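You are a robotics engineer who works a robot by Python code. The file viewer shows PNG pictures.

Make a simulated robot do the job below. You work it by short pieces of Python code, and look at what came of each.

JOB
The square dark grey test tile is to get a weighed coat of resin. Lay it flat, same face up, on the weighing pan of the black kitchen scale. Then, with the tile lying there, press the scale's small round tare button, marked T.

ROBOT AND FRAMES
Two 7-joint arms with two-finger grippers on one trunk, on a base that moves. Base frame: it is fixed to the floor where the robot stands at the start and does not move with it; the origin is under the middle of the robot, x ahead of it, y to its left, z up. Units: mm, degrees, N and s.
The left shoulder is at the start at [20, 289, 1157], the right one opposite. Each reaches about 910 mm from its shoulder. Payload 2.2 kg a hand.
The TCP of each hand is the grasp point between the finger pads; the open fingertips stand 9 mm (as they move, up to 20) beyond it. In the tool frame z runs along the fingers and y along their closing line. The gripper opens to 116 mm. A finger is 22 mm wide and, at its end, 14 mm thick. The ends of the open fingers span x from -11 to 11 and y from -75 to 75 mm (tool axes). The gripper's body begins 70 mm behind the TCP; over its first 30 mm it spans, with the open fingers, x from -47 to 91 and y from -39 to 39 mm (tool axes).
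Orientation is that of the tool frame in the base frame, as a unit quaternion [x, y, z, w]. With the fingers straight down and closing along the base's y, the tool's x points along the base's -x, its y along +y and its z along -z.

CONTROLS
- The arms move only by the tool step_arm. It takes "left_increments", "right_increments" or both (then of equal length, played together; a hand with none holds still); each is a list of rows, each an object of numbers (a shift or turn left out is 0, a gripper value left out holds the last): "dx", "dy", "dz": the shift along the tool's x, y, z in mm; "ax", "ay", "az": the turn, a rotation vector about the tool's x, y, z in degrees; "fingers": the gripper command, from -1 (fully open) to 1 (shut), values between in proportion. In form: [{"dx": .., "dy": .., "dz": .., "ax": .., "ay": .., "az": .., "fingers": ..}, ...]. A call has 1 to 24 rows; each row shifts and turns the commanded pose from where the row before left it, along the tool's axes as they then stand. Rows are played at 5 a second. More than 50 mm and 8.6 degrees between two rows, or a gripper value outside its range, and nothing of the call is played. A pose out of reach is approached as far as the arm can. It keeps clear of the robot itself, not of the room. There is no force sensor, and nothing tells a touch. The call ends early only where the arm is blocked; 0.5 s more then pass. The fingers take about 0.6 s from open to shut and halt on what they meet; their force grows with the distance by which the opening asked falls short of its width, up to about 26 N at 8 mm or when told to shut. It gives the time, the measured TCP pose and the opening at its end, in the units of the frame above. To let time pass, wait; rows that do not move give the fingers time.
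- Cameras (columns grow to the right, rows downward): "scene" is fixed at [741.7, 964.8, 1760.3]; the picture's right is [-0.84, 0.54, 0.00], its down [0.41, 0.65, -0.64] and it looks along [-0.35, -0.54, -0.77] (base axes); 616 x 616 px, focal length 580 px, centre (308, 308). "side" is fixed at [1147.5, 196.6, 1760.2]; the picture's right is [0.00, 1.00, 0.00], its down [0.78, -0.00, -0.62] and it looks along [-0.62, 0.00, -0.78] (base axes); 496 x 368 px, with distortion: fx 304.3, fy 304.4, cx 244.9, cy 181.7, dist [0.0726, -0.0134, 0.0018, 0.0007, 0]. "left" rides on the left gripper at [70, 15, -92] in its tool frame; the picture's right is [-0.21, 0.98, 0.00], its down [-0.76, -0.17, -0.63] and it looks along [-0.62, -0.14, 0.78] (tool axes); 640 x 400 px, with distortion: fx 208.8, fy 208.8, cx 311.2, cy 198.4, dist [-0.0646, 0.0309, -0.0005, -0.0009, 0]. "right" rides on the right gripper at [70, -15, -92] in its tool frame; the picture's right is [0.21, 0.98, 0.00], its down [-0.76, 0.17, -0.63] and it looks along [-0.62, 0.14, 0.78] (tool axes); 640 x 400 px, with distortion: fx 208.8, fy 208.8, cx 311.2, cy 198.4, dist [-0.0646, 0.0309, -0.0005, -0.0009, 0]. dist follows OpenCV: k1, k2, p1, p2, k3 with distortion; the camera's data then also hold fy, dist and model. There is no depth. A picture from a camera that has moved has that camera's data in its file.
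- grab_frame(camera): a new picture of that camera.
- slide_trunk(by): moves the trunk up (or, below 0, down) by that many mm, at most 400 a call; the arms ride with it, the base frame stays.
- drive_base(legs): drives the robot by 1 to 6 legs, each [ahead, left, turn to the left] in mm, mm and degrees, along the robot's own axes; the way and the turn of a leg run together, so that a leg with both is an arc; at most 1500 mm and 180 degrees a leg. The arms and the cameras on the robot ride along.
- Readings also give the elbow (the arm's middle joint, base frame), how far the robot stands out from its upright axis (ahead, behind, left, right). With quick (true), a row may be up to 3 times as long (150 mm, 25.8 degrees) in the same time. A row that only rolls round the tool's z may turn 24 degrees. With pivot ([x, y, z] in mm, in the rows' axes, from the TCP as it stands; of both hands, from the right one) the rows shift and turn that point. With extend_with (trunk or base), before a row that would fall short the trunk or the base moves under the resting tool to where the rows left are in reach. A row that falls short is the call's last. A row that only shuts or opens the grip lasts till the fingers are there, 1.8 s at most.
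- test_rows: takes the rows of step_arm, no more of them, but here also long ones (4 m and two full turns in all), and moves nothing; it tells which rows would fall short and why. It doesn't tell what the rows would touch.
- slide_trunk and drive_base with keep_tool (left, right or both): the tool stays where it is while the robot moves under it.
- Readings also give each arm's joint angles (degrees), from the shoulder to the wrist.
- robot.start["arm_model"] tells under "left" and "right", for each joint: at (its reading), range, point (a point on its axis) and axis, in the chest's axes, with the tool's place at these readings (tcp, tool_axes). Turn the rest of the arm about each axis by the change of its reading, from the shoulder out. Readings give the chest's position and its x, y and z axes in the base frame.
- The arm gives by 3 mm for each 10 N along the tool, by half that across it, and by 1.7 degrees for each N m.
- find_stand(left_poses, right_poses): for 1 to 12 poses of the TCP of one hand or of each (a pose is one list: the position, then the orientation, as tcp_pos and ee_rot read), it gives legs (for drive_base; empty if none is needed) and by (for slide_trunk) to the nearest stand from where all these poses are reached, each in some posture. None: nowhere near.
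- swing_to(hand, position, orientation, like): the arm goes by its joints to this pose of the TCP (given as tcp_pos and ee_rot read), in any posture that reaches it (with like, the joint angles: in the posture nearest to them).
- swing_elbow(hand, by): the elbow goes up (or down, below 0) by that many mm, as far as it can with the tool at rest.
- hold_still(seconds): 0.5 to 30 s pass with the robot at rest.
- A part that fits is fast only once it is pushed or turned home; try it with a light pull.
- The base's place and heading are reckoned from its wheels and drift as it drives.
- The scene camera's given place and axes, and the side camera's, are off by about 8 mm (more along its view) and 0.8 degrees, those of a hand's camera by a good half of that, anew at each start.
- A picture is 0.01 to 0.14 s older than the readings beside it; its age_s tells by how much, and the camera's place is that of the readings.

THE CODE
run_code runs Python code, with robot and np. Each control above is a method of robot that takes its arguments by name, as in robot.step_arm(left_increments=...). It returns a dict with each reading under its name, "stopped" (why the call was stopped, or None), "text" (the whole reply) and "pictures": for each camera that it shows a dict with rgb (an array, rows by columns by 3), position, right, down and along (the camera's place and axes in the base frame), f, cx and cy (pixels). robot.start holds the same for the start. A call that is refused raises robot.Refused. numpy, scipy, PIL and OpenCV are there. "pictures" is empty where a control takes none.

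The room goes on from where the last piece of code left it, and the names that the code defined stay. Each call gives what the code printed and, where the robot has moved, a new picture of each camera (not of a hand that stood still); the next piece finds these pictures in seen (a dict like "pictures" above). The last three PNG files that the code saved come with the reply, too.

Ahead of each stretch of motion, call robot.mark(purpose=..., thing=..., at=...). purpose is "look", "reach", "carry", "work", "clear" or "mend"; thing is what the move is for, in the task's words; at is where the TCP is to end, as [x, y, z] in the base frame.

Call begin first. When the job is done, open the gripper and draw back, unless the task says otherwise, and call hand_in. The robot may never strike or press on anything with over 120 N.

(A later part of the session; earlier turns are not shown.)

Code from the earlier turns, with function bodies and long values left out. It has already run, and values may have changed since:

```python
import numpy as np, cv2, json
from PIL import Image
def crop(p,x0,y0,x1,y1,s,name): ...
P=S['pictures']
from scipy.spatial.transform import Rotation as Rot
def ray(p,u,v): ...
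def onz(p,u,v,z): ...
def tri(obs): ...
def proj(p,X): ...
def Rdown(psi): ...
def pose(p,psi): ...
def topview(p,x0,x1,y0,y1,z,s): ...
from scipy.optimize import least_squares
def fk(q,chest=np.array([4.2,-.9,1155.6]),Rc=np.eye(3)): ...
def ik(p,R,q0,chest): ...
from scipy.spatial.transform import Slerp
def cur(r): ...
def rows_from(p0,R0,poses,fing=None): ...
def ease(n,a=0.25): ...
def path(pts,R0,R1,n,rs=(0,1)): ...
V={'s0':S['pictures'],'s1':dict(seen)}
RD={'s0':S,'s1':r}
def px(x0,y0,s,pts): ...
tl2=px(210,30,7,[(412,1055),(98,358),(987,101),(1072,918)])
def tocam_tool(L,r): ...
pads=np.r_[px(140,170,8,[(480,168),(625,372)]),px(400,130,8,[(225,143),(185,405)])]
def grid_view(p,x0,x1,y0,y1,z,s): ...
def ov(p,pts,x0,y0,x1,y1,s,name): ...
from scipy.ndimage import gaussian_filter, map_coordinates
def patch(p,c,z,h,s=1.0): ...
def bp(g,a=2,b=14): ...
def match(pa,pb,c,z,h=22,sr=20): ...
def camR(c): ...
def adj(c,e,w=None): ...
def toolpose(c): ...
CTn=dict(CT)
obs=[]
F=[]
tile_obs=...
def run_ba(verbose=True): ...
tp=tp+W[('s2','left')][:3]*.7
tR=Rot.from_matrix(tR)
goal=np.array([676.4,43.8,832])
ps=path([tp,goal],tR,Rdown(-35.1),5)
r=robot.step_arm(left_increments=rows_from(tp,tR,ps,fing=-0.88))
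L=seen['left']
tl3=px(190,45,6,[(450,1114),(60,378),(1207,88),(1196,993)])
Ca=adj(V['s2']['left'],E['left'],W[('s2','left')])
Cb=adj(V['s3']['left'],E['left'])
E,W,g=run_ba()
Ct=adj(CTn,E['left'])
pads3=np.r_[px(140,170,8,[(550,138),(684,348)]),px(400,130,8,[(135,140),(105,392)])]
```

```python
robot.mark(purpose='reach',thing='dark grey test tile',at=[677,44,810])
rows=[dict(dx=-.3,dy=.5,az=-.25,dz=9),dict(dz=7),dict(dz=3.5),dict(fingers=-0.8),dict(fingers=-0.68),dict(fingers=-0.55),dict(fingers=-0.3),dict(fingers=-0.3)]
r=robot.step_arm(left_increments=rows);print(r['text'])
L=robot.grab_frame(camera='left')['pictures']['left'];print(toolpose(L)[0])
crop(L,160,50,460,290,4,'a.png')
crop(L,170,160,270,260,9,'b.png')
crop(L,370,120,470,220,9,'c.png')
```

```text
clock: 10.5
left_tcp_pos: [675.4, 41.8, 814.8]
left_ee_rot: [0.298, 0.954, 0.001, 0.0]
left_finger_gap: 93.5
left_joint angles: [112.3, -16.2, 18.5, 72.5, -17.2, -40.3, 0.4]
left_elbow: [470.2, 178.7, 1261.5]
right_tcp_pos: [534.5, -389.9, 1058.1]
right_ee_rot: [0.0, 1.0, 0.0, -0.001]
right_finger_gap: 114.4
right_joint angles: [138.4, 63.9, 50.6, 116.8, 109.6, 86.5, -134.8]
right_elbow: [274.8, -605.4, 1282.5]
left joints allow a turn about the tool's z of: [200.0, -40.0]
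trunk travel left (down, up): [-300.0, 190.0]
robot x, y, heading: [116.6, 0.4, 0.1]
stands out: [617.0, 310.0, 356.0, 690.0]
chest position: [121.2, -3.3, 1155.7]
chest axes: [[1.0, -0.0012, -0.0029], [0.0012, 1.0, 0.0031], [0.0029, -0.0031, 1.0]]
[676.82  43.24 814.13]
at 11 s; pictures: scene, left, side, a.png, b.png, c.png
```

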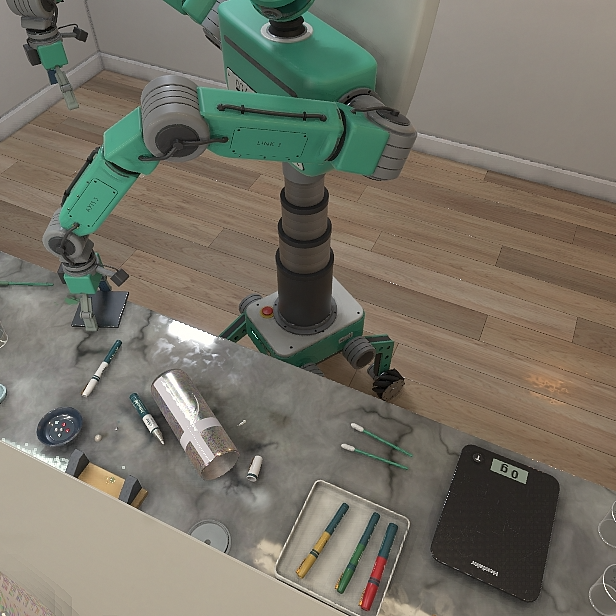

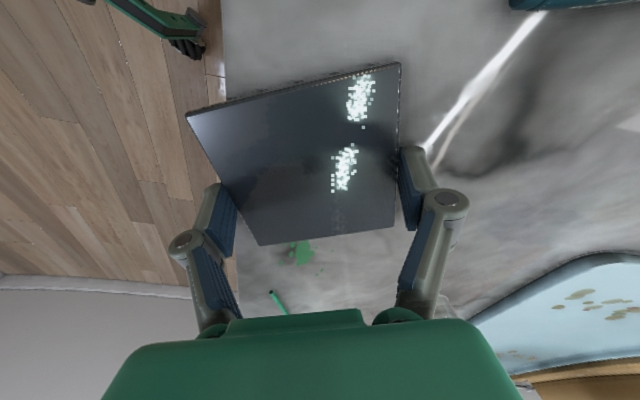

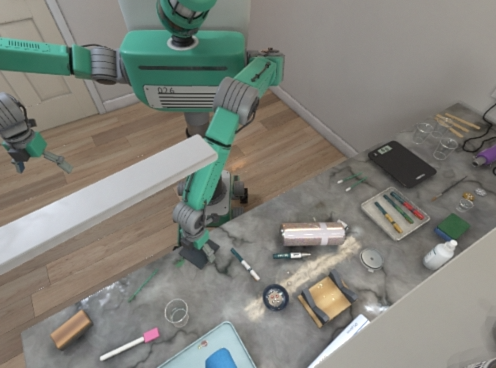

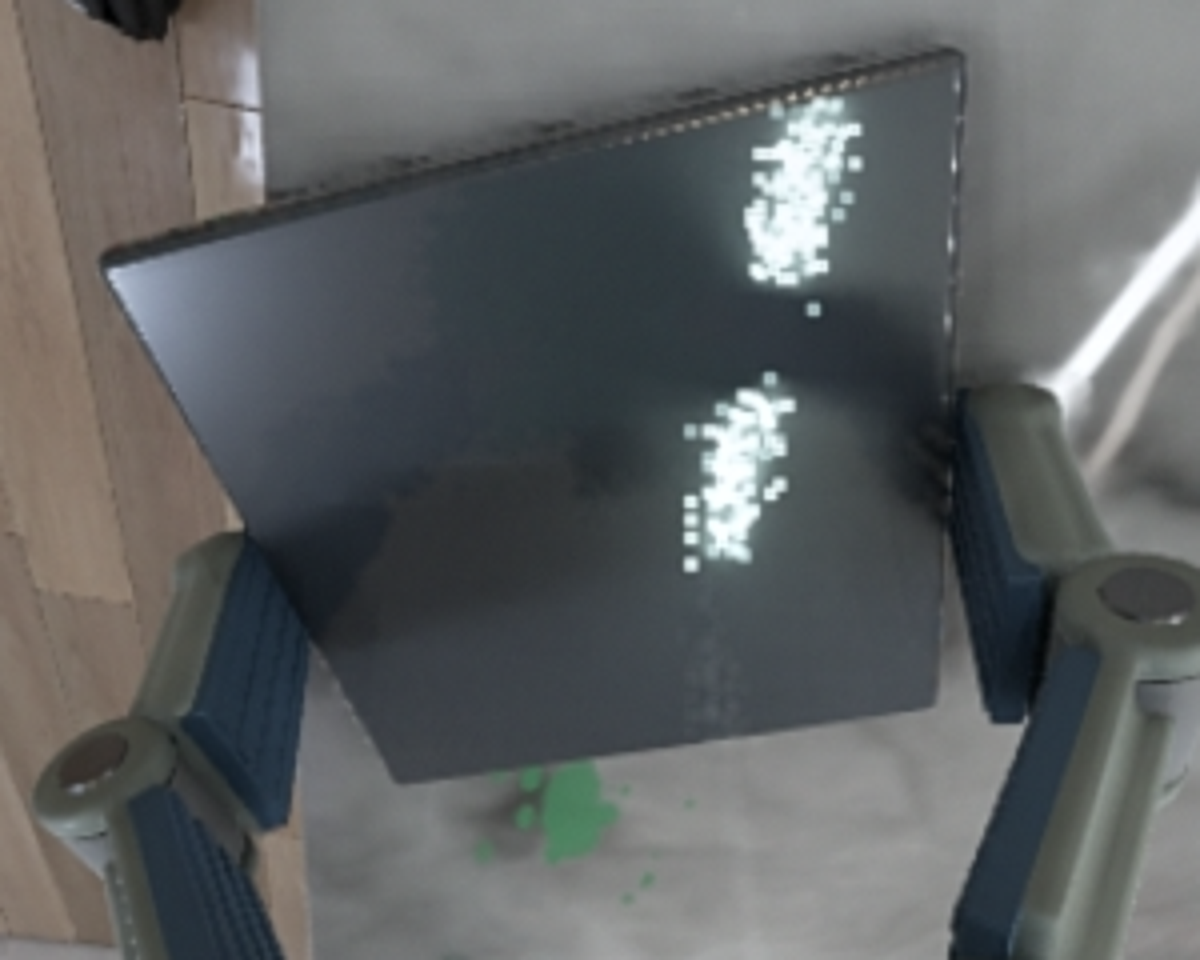

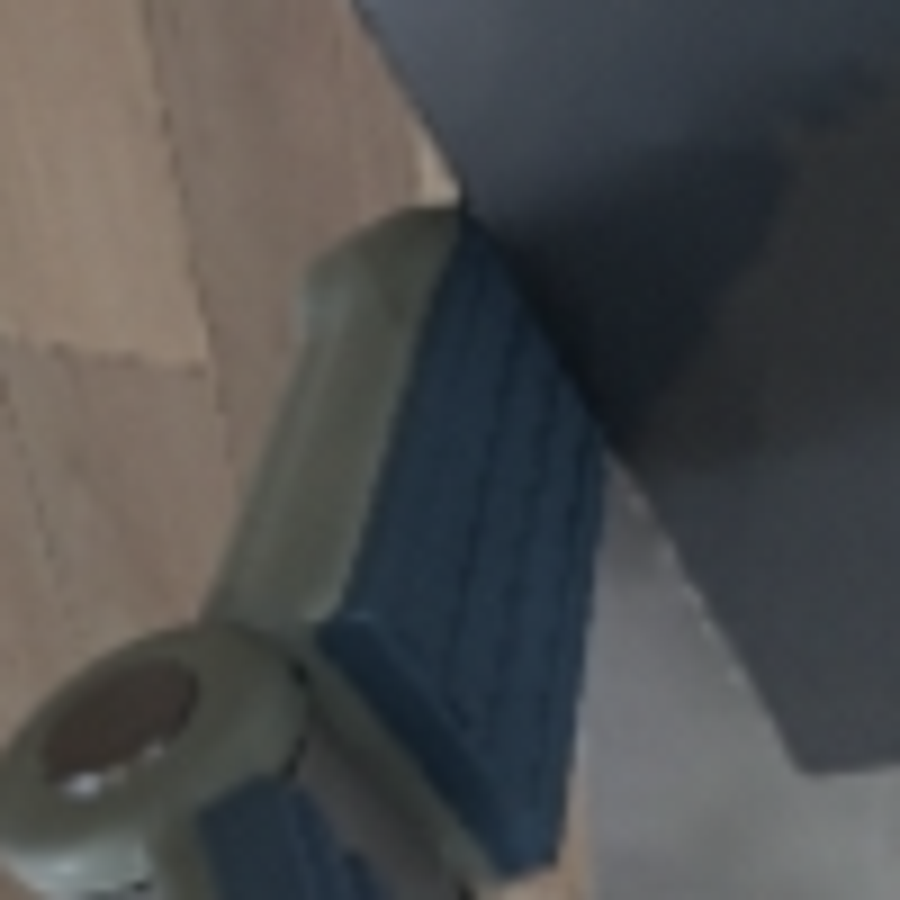

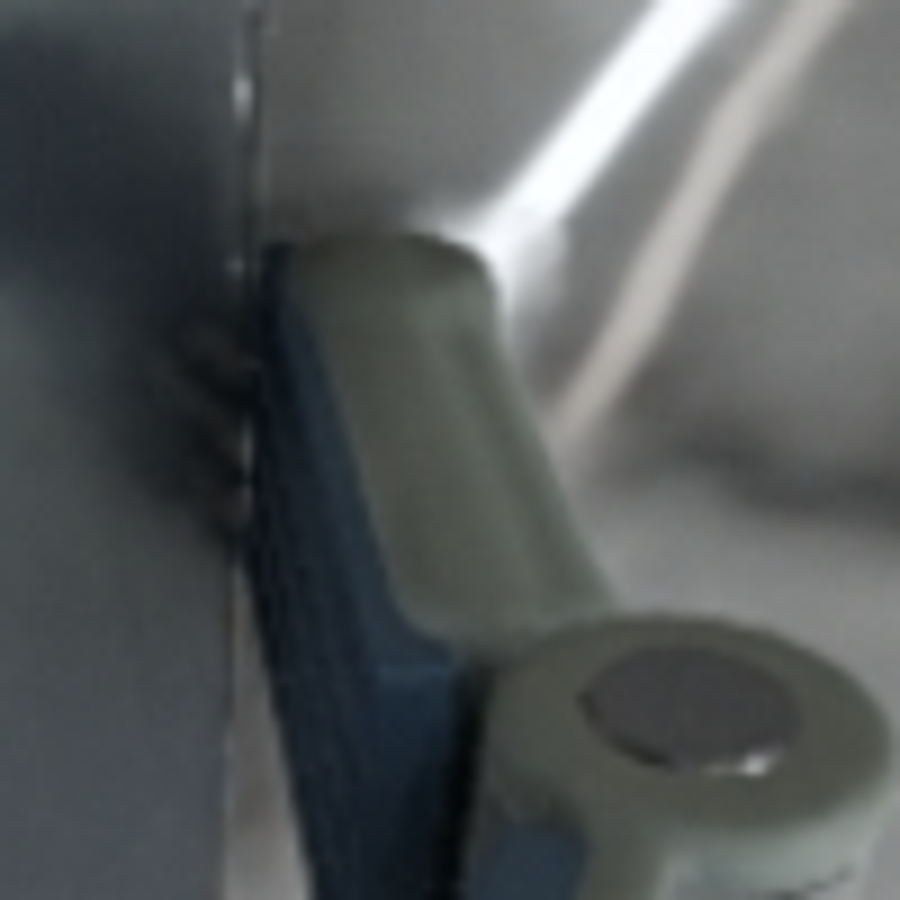

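```python
V['s4']=dict(left=L);RD['s4']=r
tl4=px(160,50,4,[(396,786),(100,266),(967,56),(936,706)])
tile_obs[('s4','left')]=tl4
def fit_tile(C,uv,a=99.1,z0=15):
    def f(x):
        Q=Rot.from_rotvec(np.radians(x[3:])).apply(np.array([[-1,-1,0],[1,-1,0],[1,1,0],[-1,1,0]])*a/2)+x[:3]
        return (proj(C,Q)-uv).ravel()
    s=least_squares(f,[0,0,z0,0,0,0]);return s.x,np.abs(s.fun).max()
for uv in (tl2,tl3,tl4): print(fit_tile(Ct,uv))
def onx(C,u,v,x):
    o,d=ray(C,u,v);return o+d*(x-o[0])/d[0]
print('tips',[onx(Ct,*uv,x) for uv,x in zip(np.r_[px(170,160,9,[(478,203)]),px(370,120,9,[(265,243),(243,540)])],[10.4,10.4,-10.4])])
print('roots',[onx(Ct,*uv,x) for uv,x in zip(np.r_[px(170,160,9,[(365,615),(557,860)]),px(370,120,9,[(378,665)]),px(160,50,4,[(990,720)])],[10.4,-10.4,10.4,-10.4])])
print('knuckle4',[onx(Ct,*uv,12) for uv in np.r_[px(170,160,9,[(122,722)]),px(370,120,9,[(690,708)])]])
print('knuckle3',[onx(Ct,*uv,12) for uv in np.r_[px(140,170,8,[(252,620)]),px(400,130,8,[(510,578)])]])
print('knuckle2',[onx(Ct,*uv,12) for uv in np.r_[px(140,170,8,[(197,655)]),px(400,130,8,[(590,598)])]])
print('roots2',[onx(Ct,*uv,x) for uv,x in zip(np.r_[px(140,170,8,[(410,535),(612,752)]),px(400,130,8,[(277,540),(222,835)])],[10.4,-10.4,10.4,-10.4])])
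print((Rot.from_matrix(toolpose(L)[1])*Rdown(0).inv()).as_euler('xyz',degrees=True))
Sg=robot.grab_frame(camera='scene')['pictures']['scene']
crop(Sg,60,270,140,350,12,'a.png')
```

```text
(array([ 4.42, -6.51, 96.6 ,  0.23,  2.02, -1.19]), np.float64(0.4996455374540574))
(array([-0.14,  0.68, 28.88,  0.24,  0.53, -0.2 ]), np.float64(0.40646026905977806))
(array([ 0.11, -0.12, 13.01,  0.49, -0.01,  0.36]), np.float64(0.9019481103371163))
tips [array([ 10.4 , -50.01,  13.69]), array([10.4 , 50.83, 15.32]), array([-10.4 ,  50.01,  14.47])]
roots [array([ 10.4 , -42.77, -24.01]), array([-10.4 , -42.77, -23.75]), array([ 10.4 ,  43.09, -23.14]), array([-10.4 ,  42.78, -23.5 ])]
knuckle4 [array([ 12.  , -52.  , -30.49]), array([ 12.  ,  52.41, -30.52])]
knuckle3 [array([ 12.  , -56.06, -33.65]), array([ 12.  ,  56.62, -33.59])]
knuckle2 [array([ 12.  , -58.22, -35.53]), array([ 12.  ,  58.83, -35.47])]
roots2 [array([ 10.4 , -50.8 , -27.52]), array([-10.4 , -49.92, -27.74]), array([ 10.4 ,  49.92, -27.24]), array([-10.4 ,  50.05, -27.58])]
[  0.14   0.02 -34.8 ]
at 11 s; pictures: a.png
```

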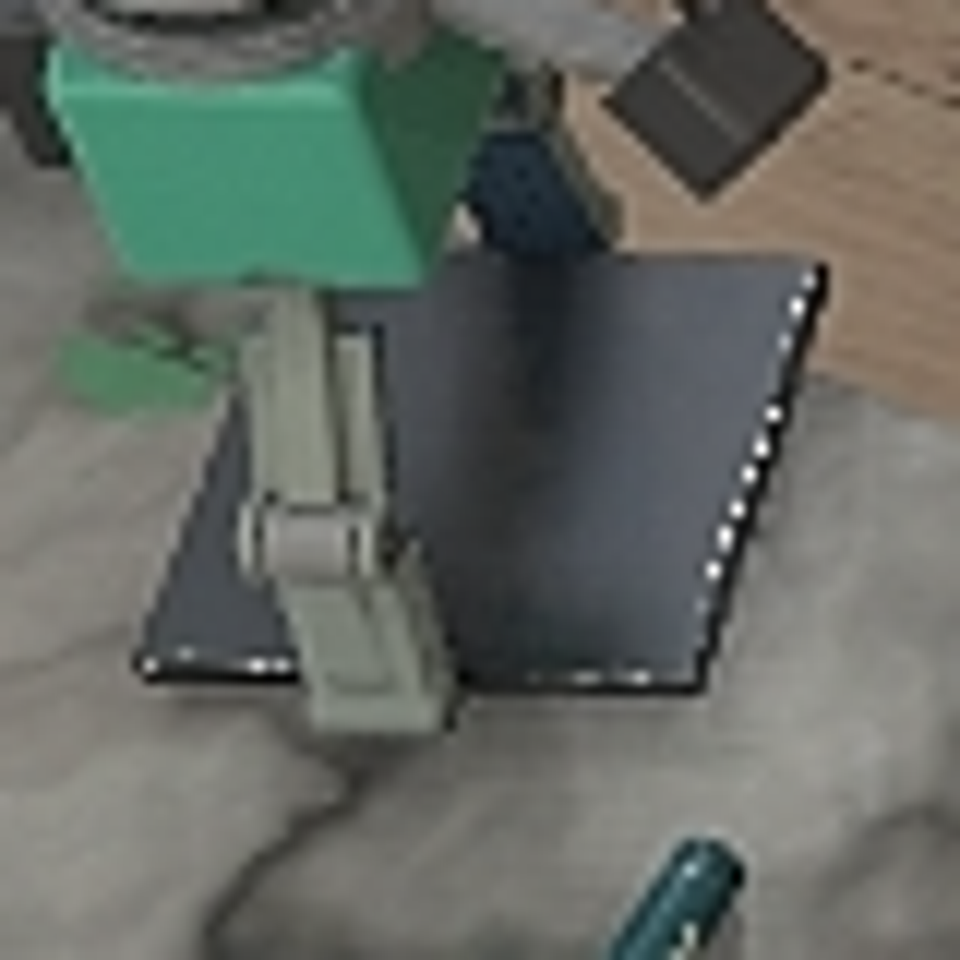

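```python
robot.mark(purpose='carry',thing='dark grey test tile',at=[677,44,821])
r=robot.step_arm(left_increments=[dict(dz=-4),dict(dz=-6)]);print(r['text'])
La=robot.grab_frame(camera='left')['pictures']['left']
import time; time.sleep(1.5)
rb=robot.grab_frame(camera='left');Lb=rb['pictures']['left'];print(rb['text'],toolpose(La)[0],toolpose(Lb)[0])
crop(La,160,50,460,290,4,'a.png');crop(Lb,160,50,460,290,4,'b.png')
```

```text
clock: 11.5
left_tcp_pos: [676.2, 43.9, 822.1]
left_ee_rot: [0.298, 0.954, 0.001, -0.001]
left_finger_gap: 93.5
left_joint angles: [113.5, -16.0, 18.8, 73.5, -17.0, -40.6, 0.4]
left_elbow: [466.2, 177.1, 1266.8]
right_tcp_pos: [535.4, -391.9, 1056.3]
right_ee_rot: [0.0, 1.0, 0.0, -0.001]
right_finger_gap: 114.4
right_joint angles: [138.5, 64.0, 50.6, 116.9, 109.6, 86.6, -134.8]
right_elbow: [271.1, -607.2, 1278.7]
left joints allow a turn about the tool's z of: [200.0, -40.0]
trunk travel left (down, up): [-300.0, 190.0]
robot x, y, heading: [116.6, 0.3, 0.1]
stands out: [618.0, 310.0, 356.0, 690.0]
chest position: [122.4, -4.8, 1156.0]
chest axes: [[1.0, -0.0012, -0.0045], [0.0013, 1.0, 0.0031], [0.0044, -0.0031, 1.0]]
taken [676.2   43.43 823.06] [676.2   43.43 823.06]
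at 12 s; pictures: scene, left, side, a.png, b.png
```

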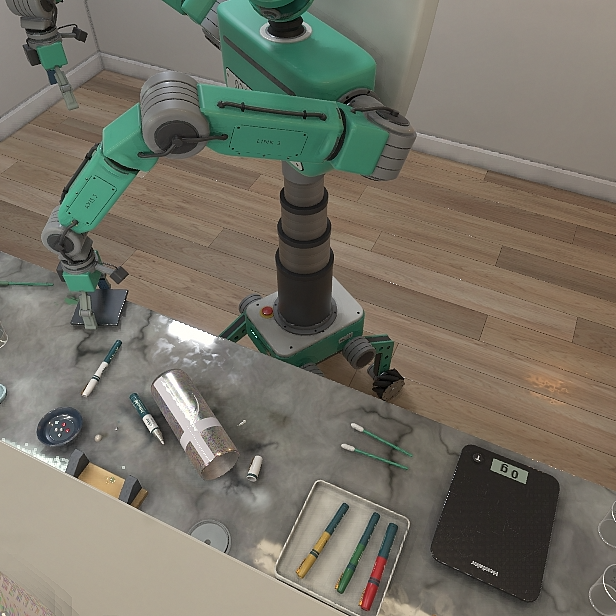

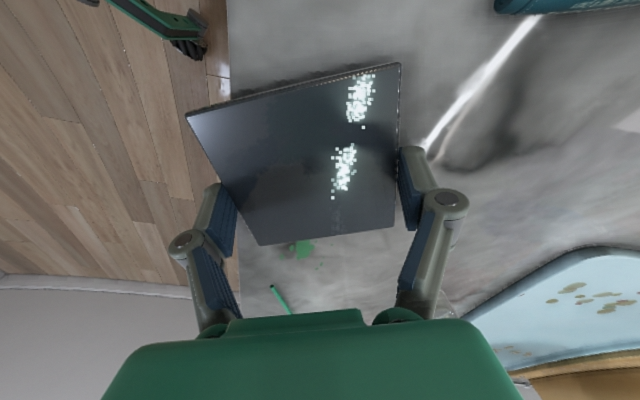

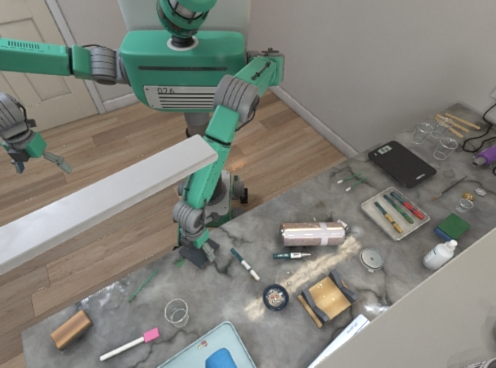

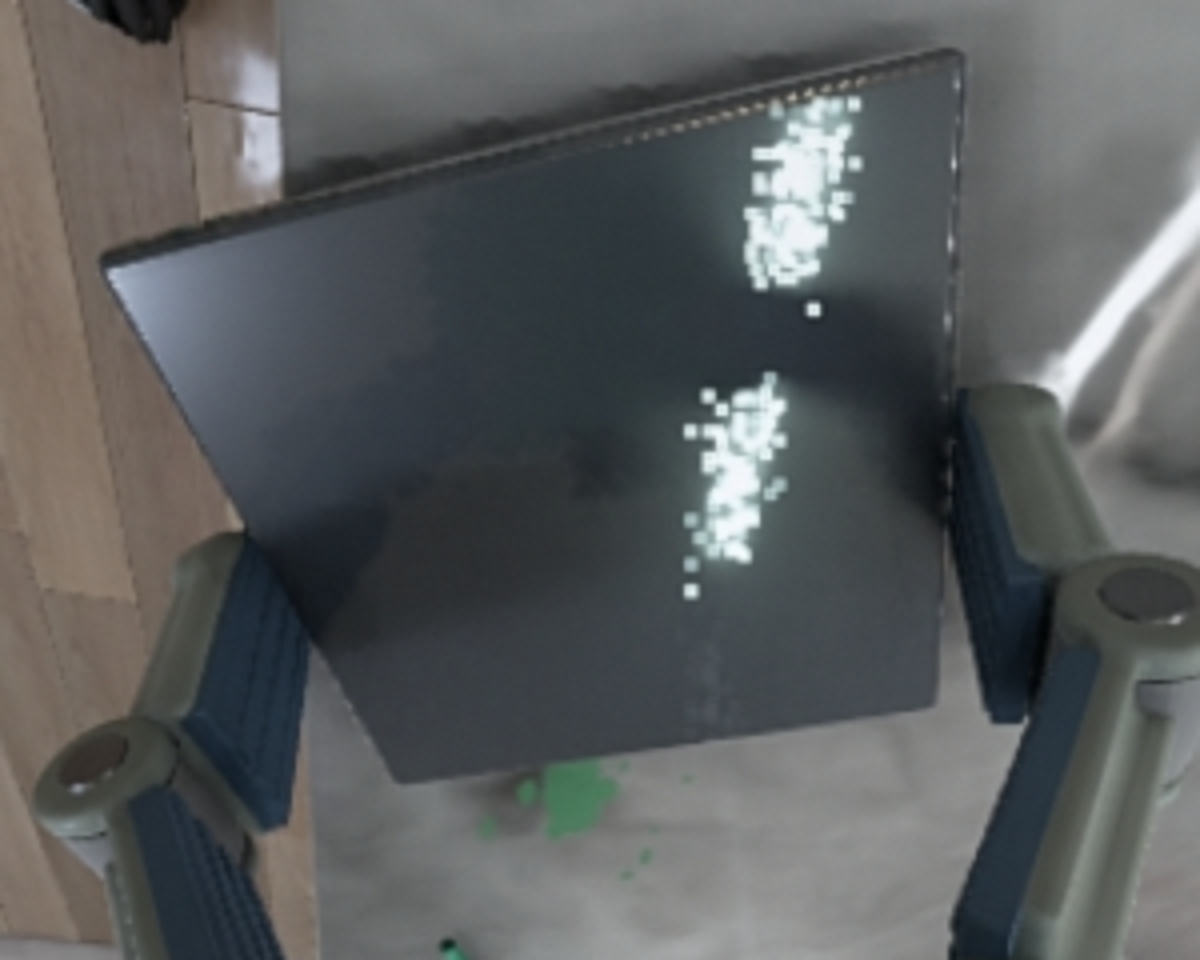

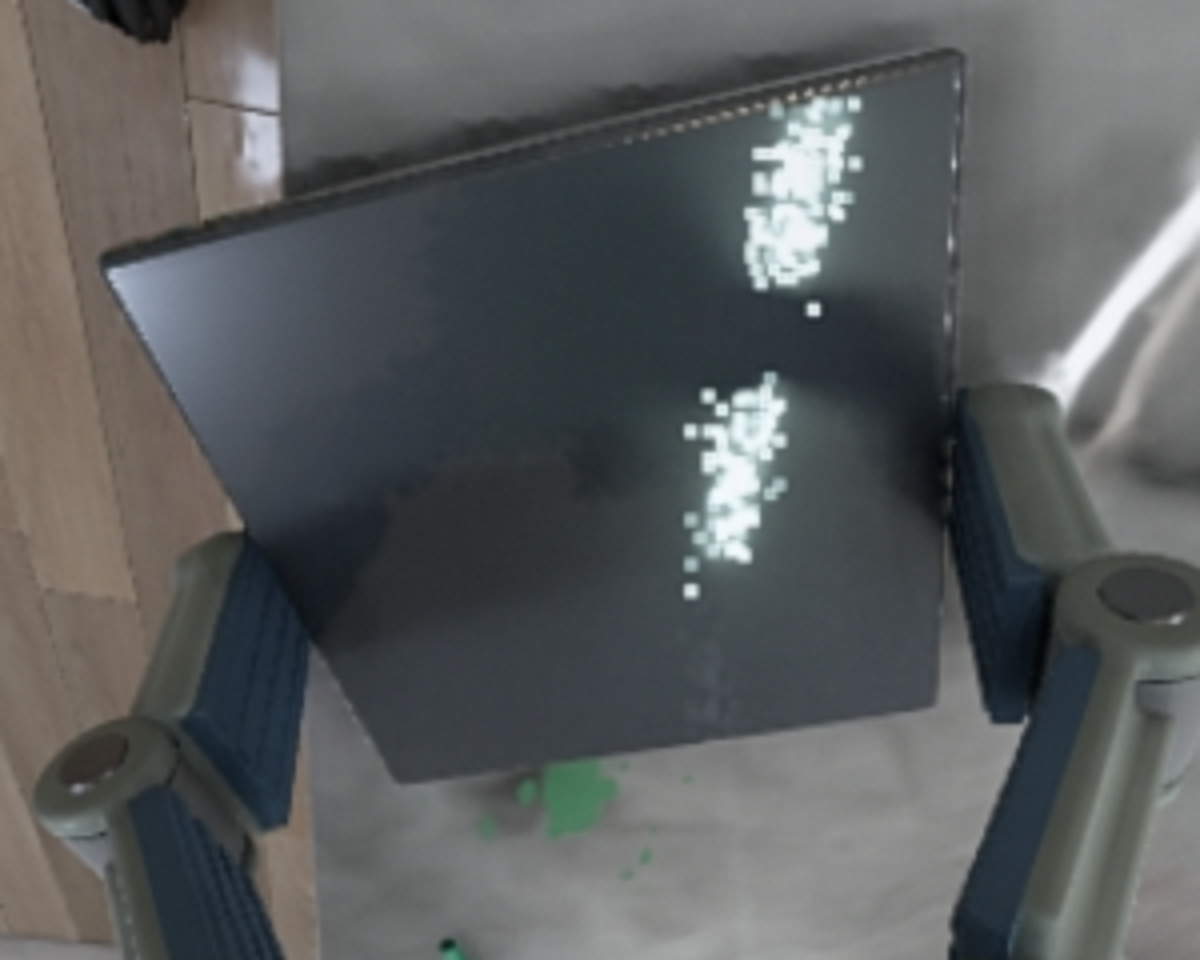

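```python
V['s5']=dict(left=Lb);RD['s5']=r
def shift(A,B,u,v,h=7):
    a=cv2.cvtColor(A,cv2.COLOR_RGB2GRAY).astype(np.float32);b=cv2.cvtColor(B,cv2.COLOR_RGB2GRAY).astype(np.float32)
    u=int(round(u));v=int(round(v))
    pts,st,_=cv2.calcOpticalFlowPyrLK(a.astype(np.uint8),b.astype(np.uint8),np.array([[[u,v]]],np.float32),None,winSize=(2*h+1,2*h+1),maxLevel=0)
    return pts[0,0]-[u,v]
print([shift(V['s4']['left']['rgb'],Lb['rgb'],*q,h=4) for q in tl4])
Cs=adj(P['scene'],E['scene']);Cd=adj(P['side'],E['side'])
for c in [(222,790),(365,885),(248,745)]:
    for z in (812,):
        m=match(Cs,Cd,c,z,h=24,sr=10)
        if m: print(c,m,tri([(Cs,*proj(Cs,np.array([*c,z],float))[0]),(Cd,*proj(Cd,np.array([*(c+m[1]),z],float))[0])]))
for c in [(310,630),(395,690),(340,560)]:
    m=match(Cs,Cd,c,795,h=24,sr=10);print(c,m,tri([(Cs,*proj(Cs,np.array([*c,795],float))[0]),(Cd,*proj(Cd,np.array([*(c+m[1]),795],float))[0])]))
def rview(p,c,ang,z,h,s):
    a=np.arange(-h,h,1/s);U,Vv=np.meshgrid(a,a);n=np.array([np.cos(np.radians(ang)),np.sin(np.radians(ang))]);t=np.array([-n[1],n[0]])
    XY=np.array(c)+(-Vv.ravel())[:,None]*n+(-U.ravel())[:,None]*t
    uv=proj(p,np.c_[XY,np.full(len(XY),z)]).astype(np.float32).reshape(U.shape+(2,))
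    return cv2.remap(p['rgb'],uv[...,0],uv[...,1],cv2.INTER_CUBIC)
ims=[rview(C_,(290,835),32.5,814,140,2.5) for C_ in (Cs,Cd)]
im=np.hstack(ims);im=(255*(im/255.)**.6).astype(np.uint8);Image.fromarray(im).save('a.png')
im=rview(adj(P['left'],E['left'],W[('s0','left')]),(290,835),32.5,814,140,2.5);Image.fromarray((255*(im/255.)**.6).astype(np.uint8)).save('b.png')
```

```text
[array([-0.17,  0.02]), array([0.11, 0.07]), array([0.24, 0.1 ]), array([0.19, 0.2 ])]
(222, 790) (np.float32(0.94583315), array([-0.3 ,  0.78])) (array([222.55, 790.19, 812.93]), [0.0, 0.0])
(365, 885) (np.float32(0.9251418), array([0.35, 2.47])) (array([366.64, 885.53, 814.5 ]), [0.7, 0.7])
(248, 745) (np.float32(0.8649168), array([-0.88,  1.8 ])) (array([249.16, 745.52, 814.18]), [0.0, 0.0])
(310, 630) (np.float32(0.96347064), array([-0.18,  0.02])) (array([309.97, 629.99, 795.08]), [0.1, 0.1])
(395, 690) (np.float32(0.96305794), array([0.75, 0.98])) (array([395.76, 690.49, 795.75]), [0.5, 0.5])
(340, 560) (np.float32(0.9668284), array([-0.78, -0.01])) (array([339.83, 559.94, 795.3 ]), [0.3, 0.3])
at 12 s; pictures: a.png, b.png
```

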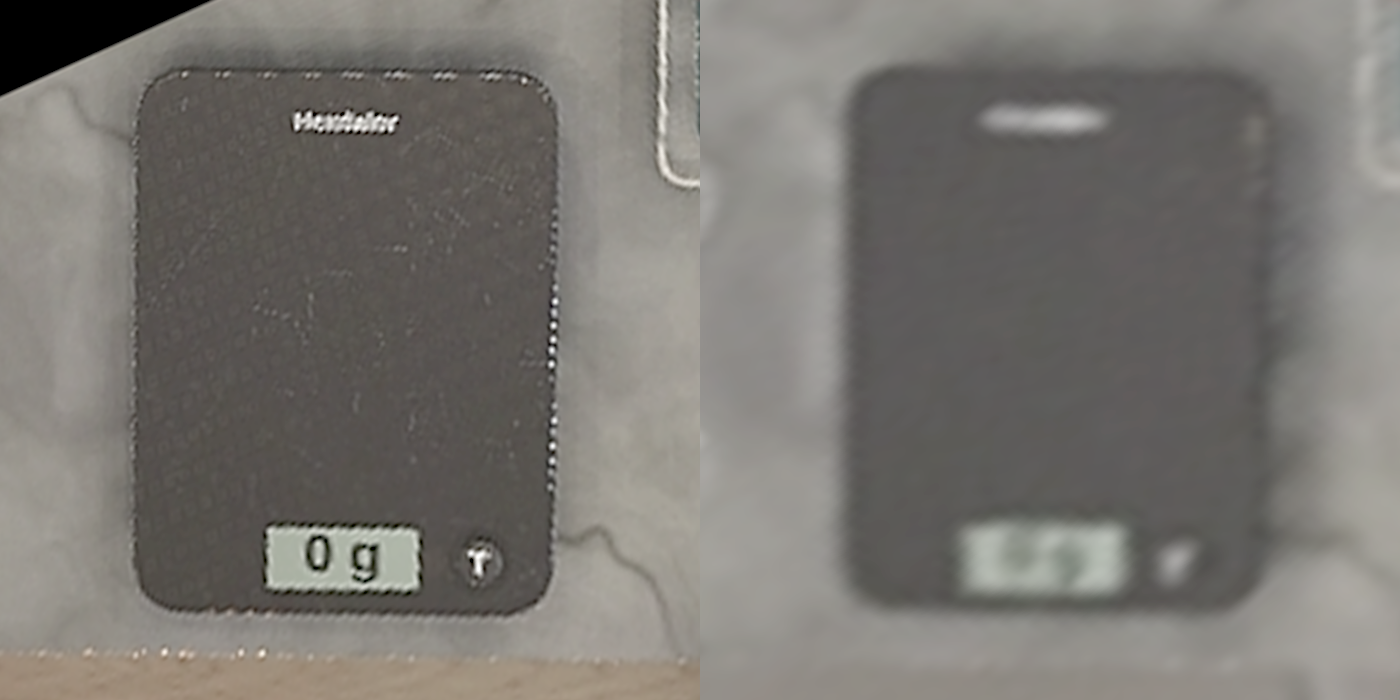

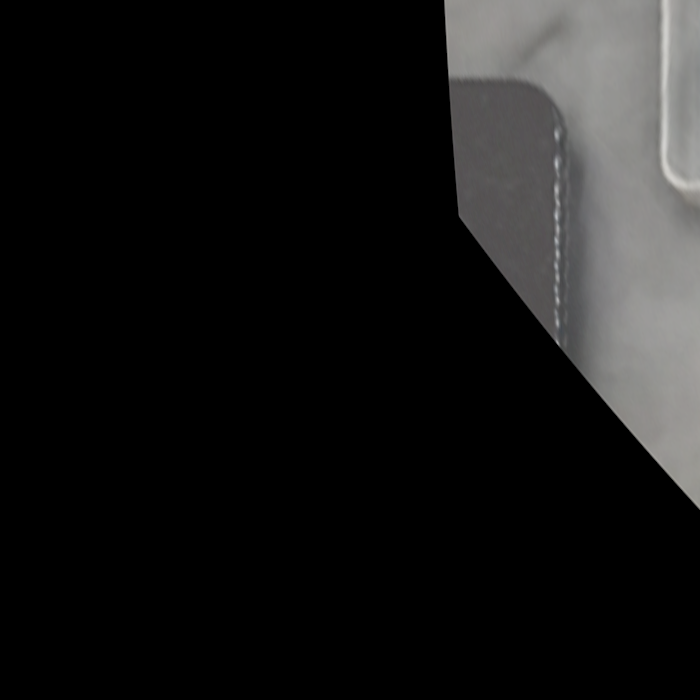

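```python
tp,tR=toolpose(Lb);tR=Rot.from_matrix(tR);tp=tp-[0,0,1]
goal=np.array([308.8,849.4,862])
pts=[tp,tp+[-2,4,28],[640,120,895],[560,295,912],[440,560,910],[345,770,892],goal]
ps=path(pts,tR,Rdown(32.1),24,rs=(0.04,0.96))
rows=rows_from(tp,tR,ps)
print([round(float(np.linalg.norm([q['dx'],q['dy'],q['dz']])),1) for q in rows]);print(np.array([q[0] for q in ps]))
t=robot.test_rows(left_increments=rows);print(t['text'])
if 'every row is in reach' in t['text']:
    robot.mark(purpose='carry',thing='dark grey test tile',at=[309,849,833])
    r=robot.step_arm(left_increments=rows);print(r['text'])
```

```text
[12.0, 21.7, 30.3, 37.7, 42.8, 45.5, 45.9, 45.9, 45.9, 45.9, 45.9, 45.9, 45.9, 45.9, 45.9, 45.9, 45.9, 45.9, 45.5, 42.8, 37.7, 30.5, 21.7, 11.9]
[[675.81  44.2  834.05]
 [673.18  49.51 854.92]
 [663.36  70.19 874.82]
 [648.64 101.49 889.86]
 [630.96 139.49 898.55]
 [612.15 180.44 904.58]
 [593.18 222.01 908.9 ]
 [574.21 263.74 911.4 ]
 [555.21 305.52 912.  ]
 [536.23 347.31 911.92]
 [517.28 389.13 911.73]
 [498.36 430.95 911.45]
 [479.45 472.77 911.07]
 [460.54 514.6  910.6 ]
 [441.62 556.42 910.05]
 [422.71 598.23 908.93]
 [403.83 640.01 906.62]
 [384.99 681.72 903.15]
 [366.35 722.93 898.6 ]
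 [348.81 761.61 893.29]
 [333.55 795.17 885.61]
 [321.66 821.25 875.15]
 [313.35 839.45 866.69]
 [308.8  849.4  862.  ]]
every row is in reach
clock: 16.8
left_tcp_pos: [309.6, 854.0, 858.2]
left_ee_rot: [-0.276, 0.961, -0.006, 0.0]
left_finger_gap: 93.5
left_joint angles: [153.9, 59.6, -56.8, 74.1, -4.2, -43.4, -38.6]
left_elbow: [224.7, 617.9, 1295.0]
right_tcp_pos: [535.9, -389.5, 1059.0]
right_ee_rot: [0.0, 1.0, -0.001, -0.001]
right_finger_gap: 114.4
right_joint angles: [138.4, 64.3, 50.5, 116.3, 109.6, 86.7, -135.5]
right_elbow: [273.0, -604.7, 1275.7]
left joints allow a turn about the tool's z of: [140.0, -250.0]
trunk travel left (down, up): [-300.0, 190.0]
robot x, y, heading: [116.6, 0.3, 0.1]
stands out: [472.0, 309.0, 914.0, 684.0]
chest position: [120.8, 2.5, 1154.7]
chest axes: [[1.0, -0.0013, -0.0023], [0.0012, 1.0, -0.0023], [0.0023, 0.0023, 1.0]]
at 17 s; pictures: scene, left, side
```

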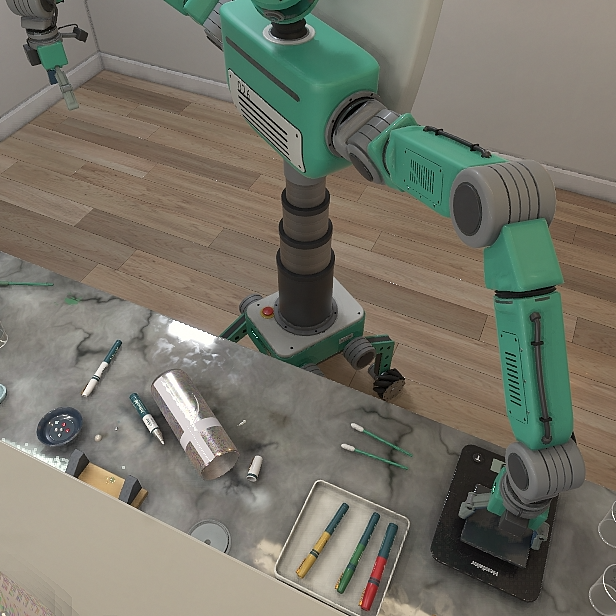

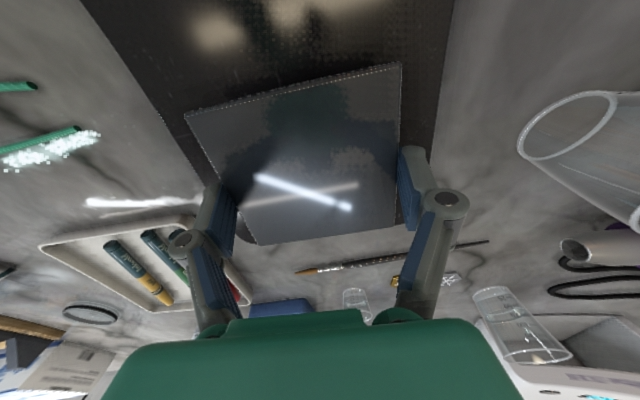

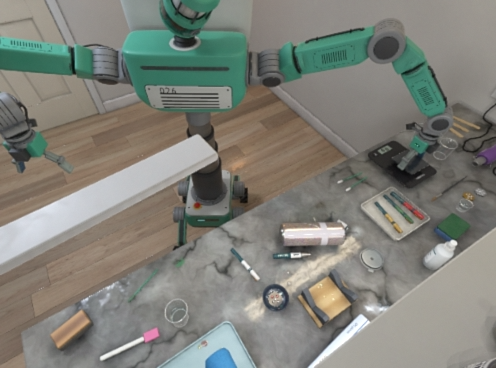

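```python
L=seen['left'];V['s6']=dict(seen);RD['s6']=r
tp,tR=toolpose(L);tR=Rot.from_matrix(tR);print(tp,(tR*Rdown(0).inv()).as_euler('xyz',degrees=True))
gray=L['rgb'].astype(float).mean(2)
def edge_row(g,v,u0,u1,sign):
    p=gaussian_filter(g[v-1:v+2,u0:u1].mean(0),.8);d=np.gradient(p)*sign;i=d[1:-1].argmax()+1
    return u0+i+.5*(d[i-1]-d[i+1])/(d[i-1]-2*d[i]+d[i+1])
el=[(edge_row(gray,v,int(84+v*.64)-9,int(84+v*.64)+10,-1),v) for v in range(6,170,16)]
er=[(edge_row(gray,v,int(455-v*.155)-9,int(455-v*.155)+10,1),v) for v in range(6,140,14)]
C6=adj(L,E['left'])
n=np.array([np.cos(np.radians(32.1)),np.sin(np.radians(32.1)),0]);tt=np.array([-n[1],n[0],0]);c0=np.array([308.8,849.4,0])
for z in(814,817):
    for e in(el,er):
        X=np.array([onz(C6,u,v,z) for u,v in e])-c0;print(z,(X@n).round(0),(X@tt).round(1))
im=L['rgb'][0:280,60:480];im=(255*(im/255.)**.6).astype(np.uint8);Image.fromarray(im).resize((1260,840),Image.BICUBIC).save('a.png')
im=rview(C6,(290,835),32.5,814,140,2.5);Image.fromarray((255*(im/255.)**.6).astype(np.uint8)).save('b.png')
im=seen['scene']['rgb'][430:616,420:580];im=(255*(im/255.)**.6).astype(np.uint8);Image.fromarray(im).resize((960,1116),Image.BICUBIC).save('c.png')
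```

```text
[310.65 854.78 856.77] [-0.39  0.27 32.05]
814 [-93. -88. -82. -76. -69. -61. -52. -42. -32. -20.  -7.] [-81.1 -81.2 -81.2 -81.3 -81.4 -81.3 -81.4 -80.7 -81.6 -81.5 -81.3]
814 [-58. -53. -48. -42. -36. -29. -22. -14.  -6.   3.] [85.8 85.8 85.8 85.7 85.7 85.6 85.6 85.6 85.6 85.4]
817 [-92. -87. -82. -75. -69. -61. -52. -43. -33. -21.  -9.] [-78.8 -78.9 -78.9 -78.9 -79.  -79.  -79.1 -78.4 -79.3 -79.2 -79. ]
817 [-58. -53. -48. -43. -37. -30. -23. -16.  -7.   2.] [84.2 84.2 84.2 84.1 84.1 84.  84.1 84.1 84.1 83.9]
at 17 s; pictures: a.png, b.png, c.png
```

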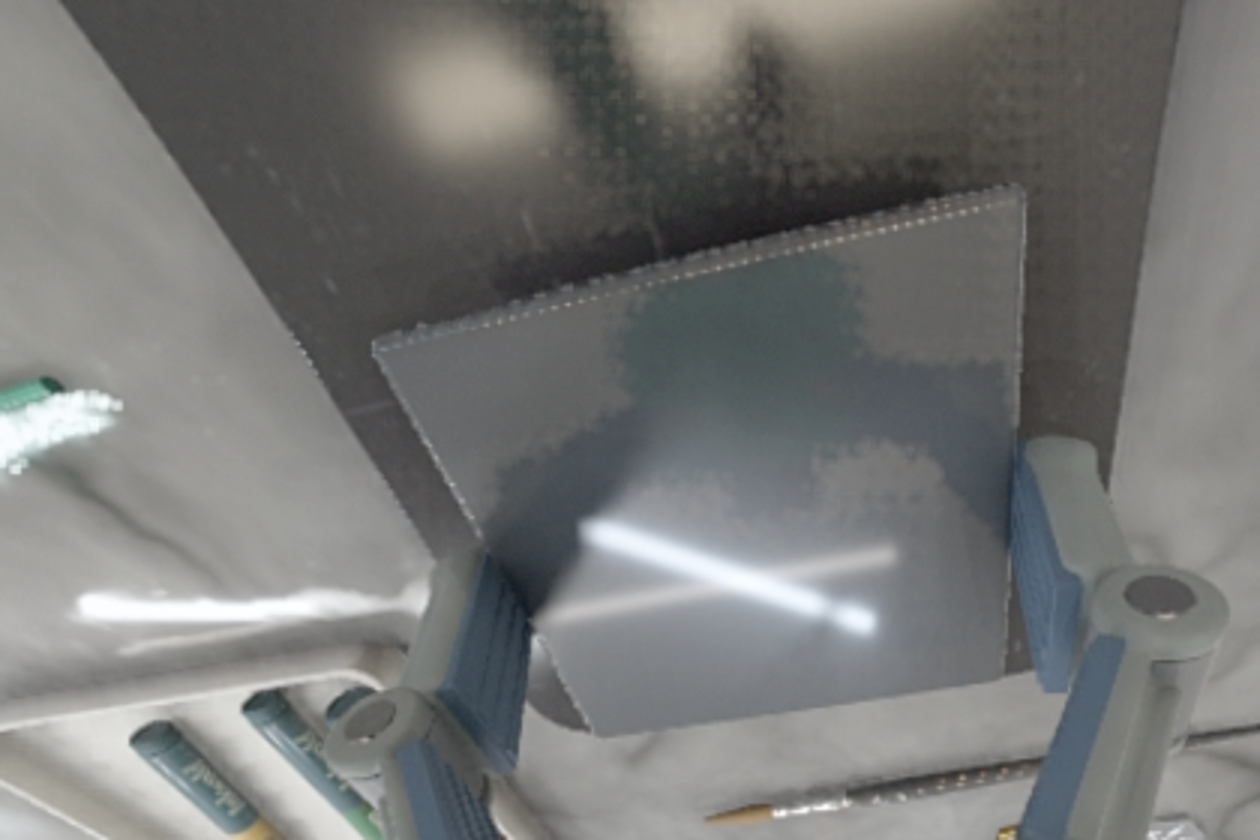

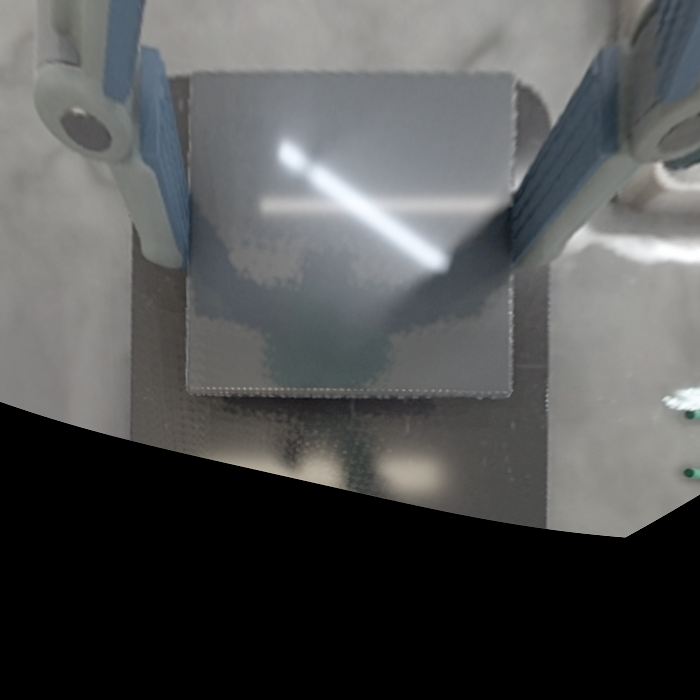

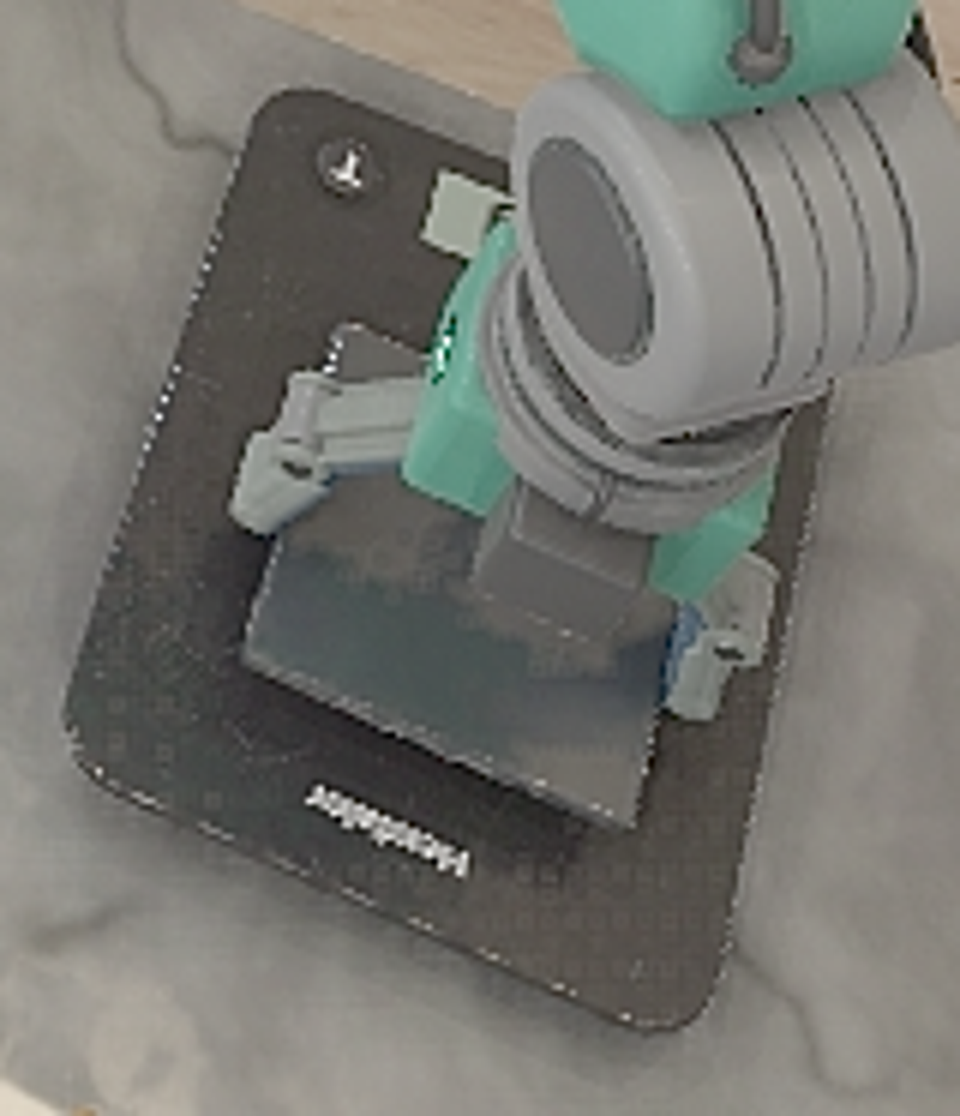

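```python
goal=tp-1.4*tt-4.5*n+[0,0,-26.3]
ps=[]
Rg=Rdown(32.0);sl=Slerp([0,1],Rot.concatenate([tR,Rg]))
for a,b in[(.5,.3),(1,.62),(1,.83),(1,.94),(1,1)]:
    q=tp.copy();q[:2]+=(goal-tp)[:2]*a;q[2]+=(goal-tp)[2]*b;ps.append((q,sl(a)))
robot.mark(purpose='carry',thing='dark grey test tile',at=[float(x) for x in goal.round()])
r=robot.step_arm(left_increments=rows_from(tp,tR,ps));print(r['text'],goal)
L=robot.grab_frame(camera='left')['pictures']['left']
tp7,tR7=toolpose(L);print(tp7,(Rot.from_matrix(tR7)*Rdown(0).inv()).as_euler('xyz',degrees=True))
im=L['rgb'][0:280,60:480];im=(255*(im/255.)**.6).astype(np.uint8);Image.fromarray(im).resize((1260,840),Image.BICUBIC).save('a.png')
```

```text
clock: 18.1
left_tcp_pos: [308.2, 850.1, 834.0]
left_ee_rot: [-0.276, 0.961, -0.001, 0.0]
left_finger_gap: 93.5
left_joint angles: [151.6, 61.6, -54.8, 74.6, -5.1, -40.2, -38.2]
left_elbow: [224.3, 619.4, 1279.4]
right_tcp_pos: [534.9, -389.6, 1059.3]
right_ee_rot: [0.0, 1.0, -0.001, -0.001]
right_finger_gap: 114.4
right_joint angles: [138.3, 64.2, 50.5, 116.3, 109.6, 86.6, -135.4]
right_elbow: [273.0, -604.7, 1275.7]
left joints allow a turn about the tool's z of: [150.0, -250.0]
trunk travel left (down, up): [-300.0, 190.0]
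robot x, y, heading: [116.6, 0.3, 0.1]
stands out: [472.0, 309.0, 910.0, 685.0]
chest position: [121.3, 2.5, 1154.7]
chest axes: [[1.0, -0.0012, -0.0022], [0.0012, 1.0, -0.0014], [0.0022, 0.0014, 1.0]] [307.58 851.2  830.47]
[307.84 850.88 833.41] [ 0.17  0.04 31.92]
at 18 s; pictures: scene, left, side, a.png
```

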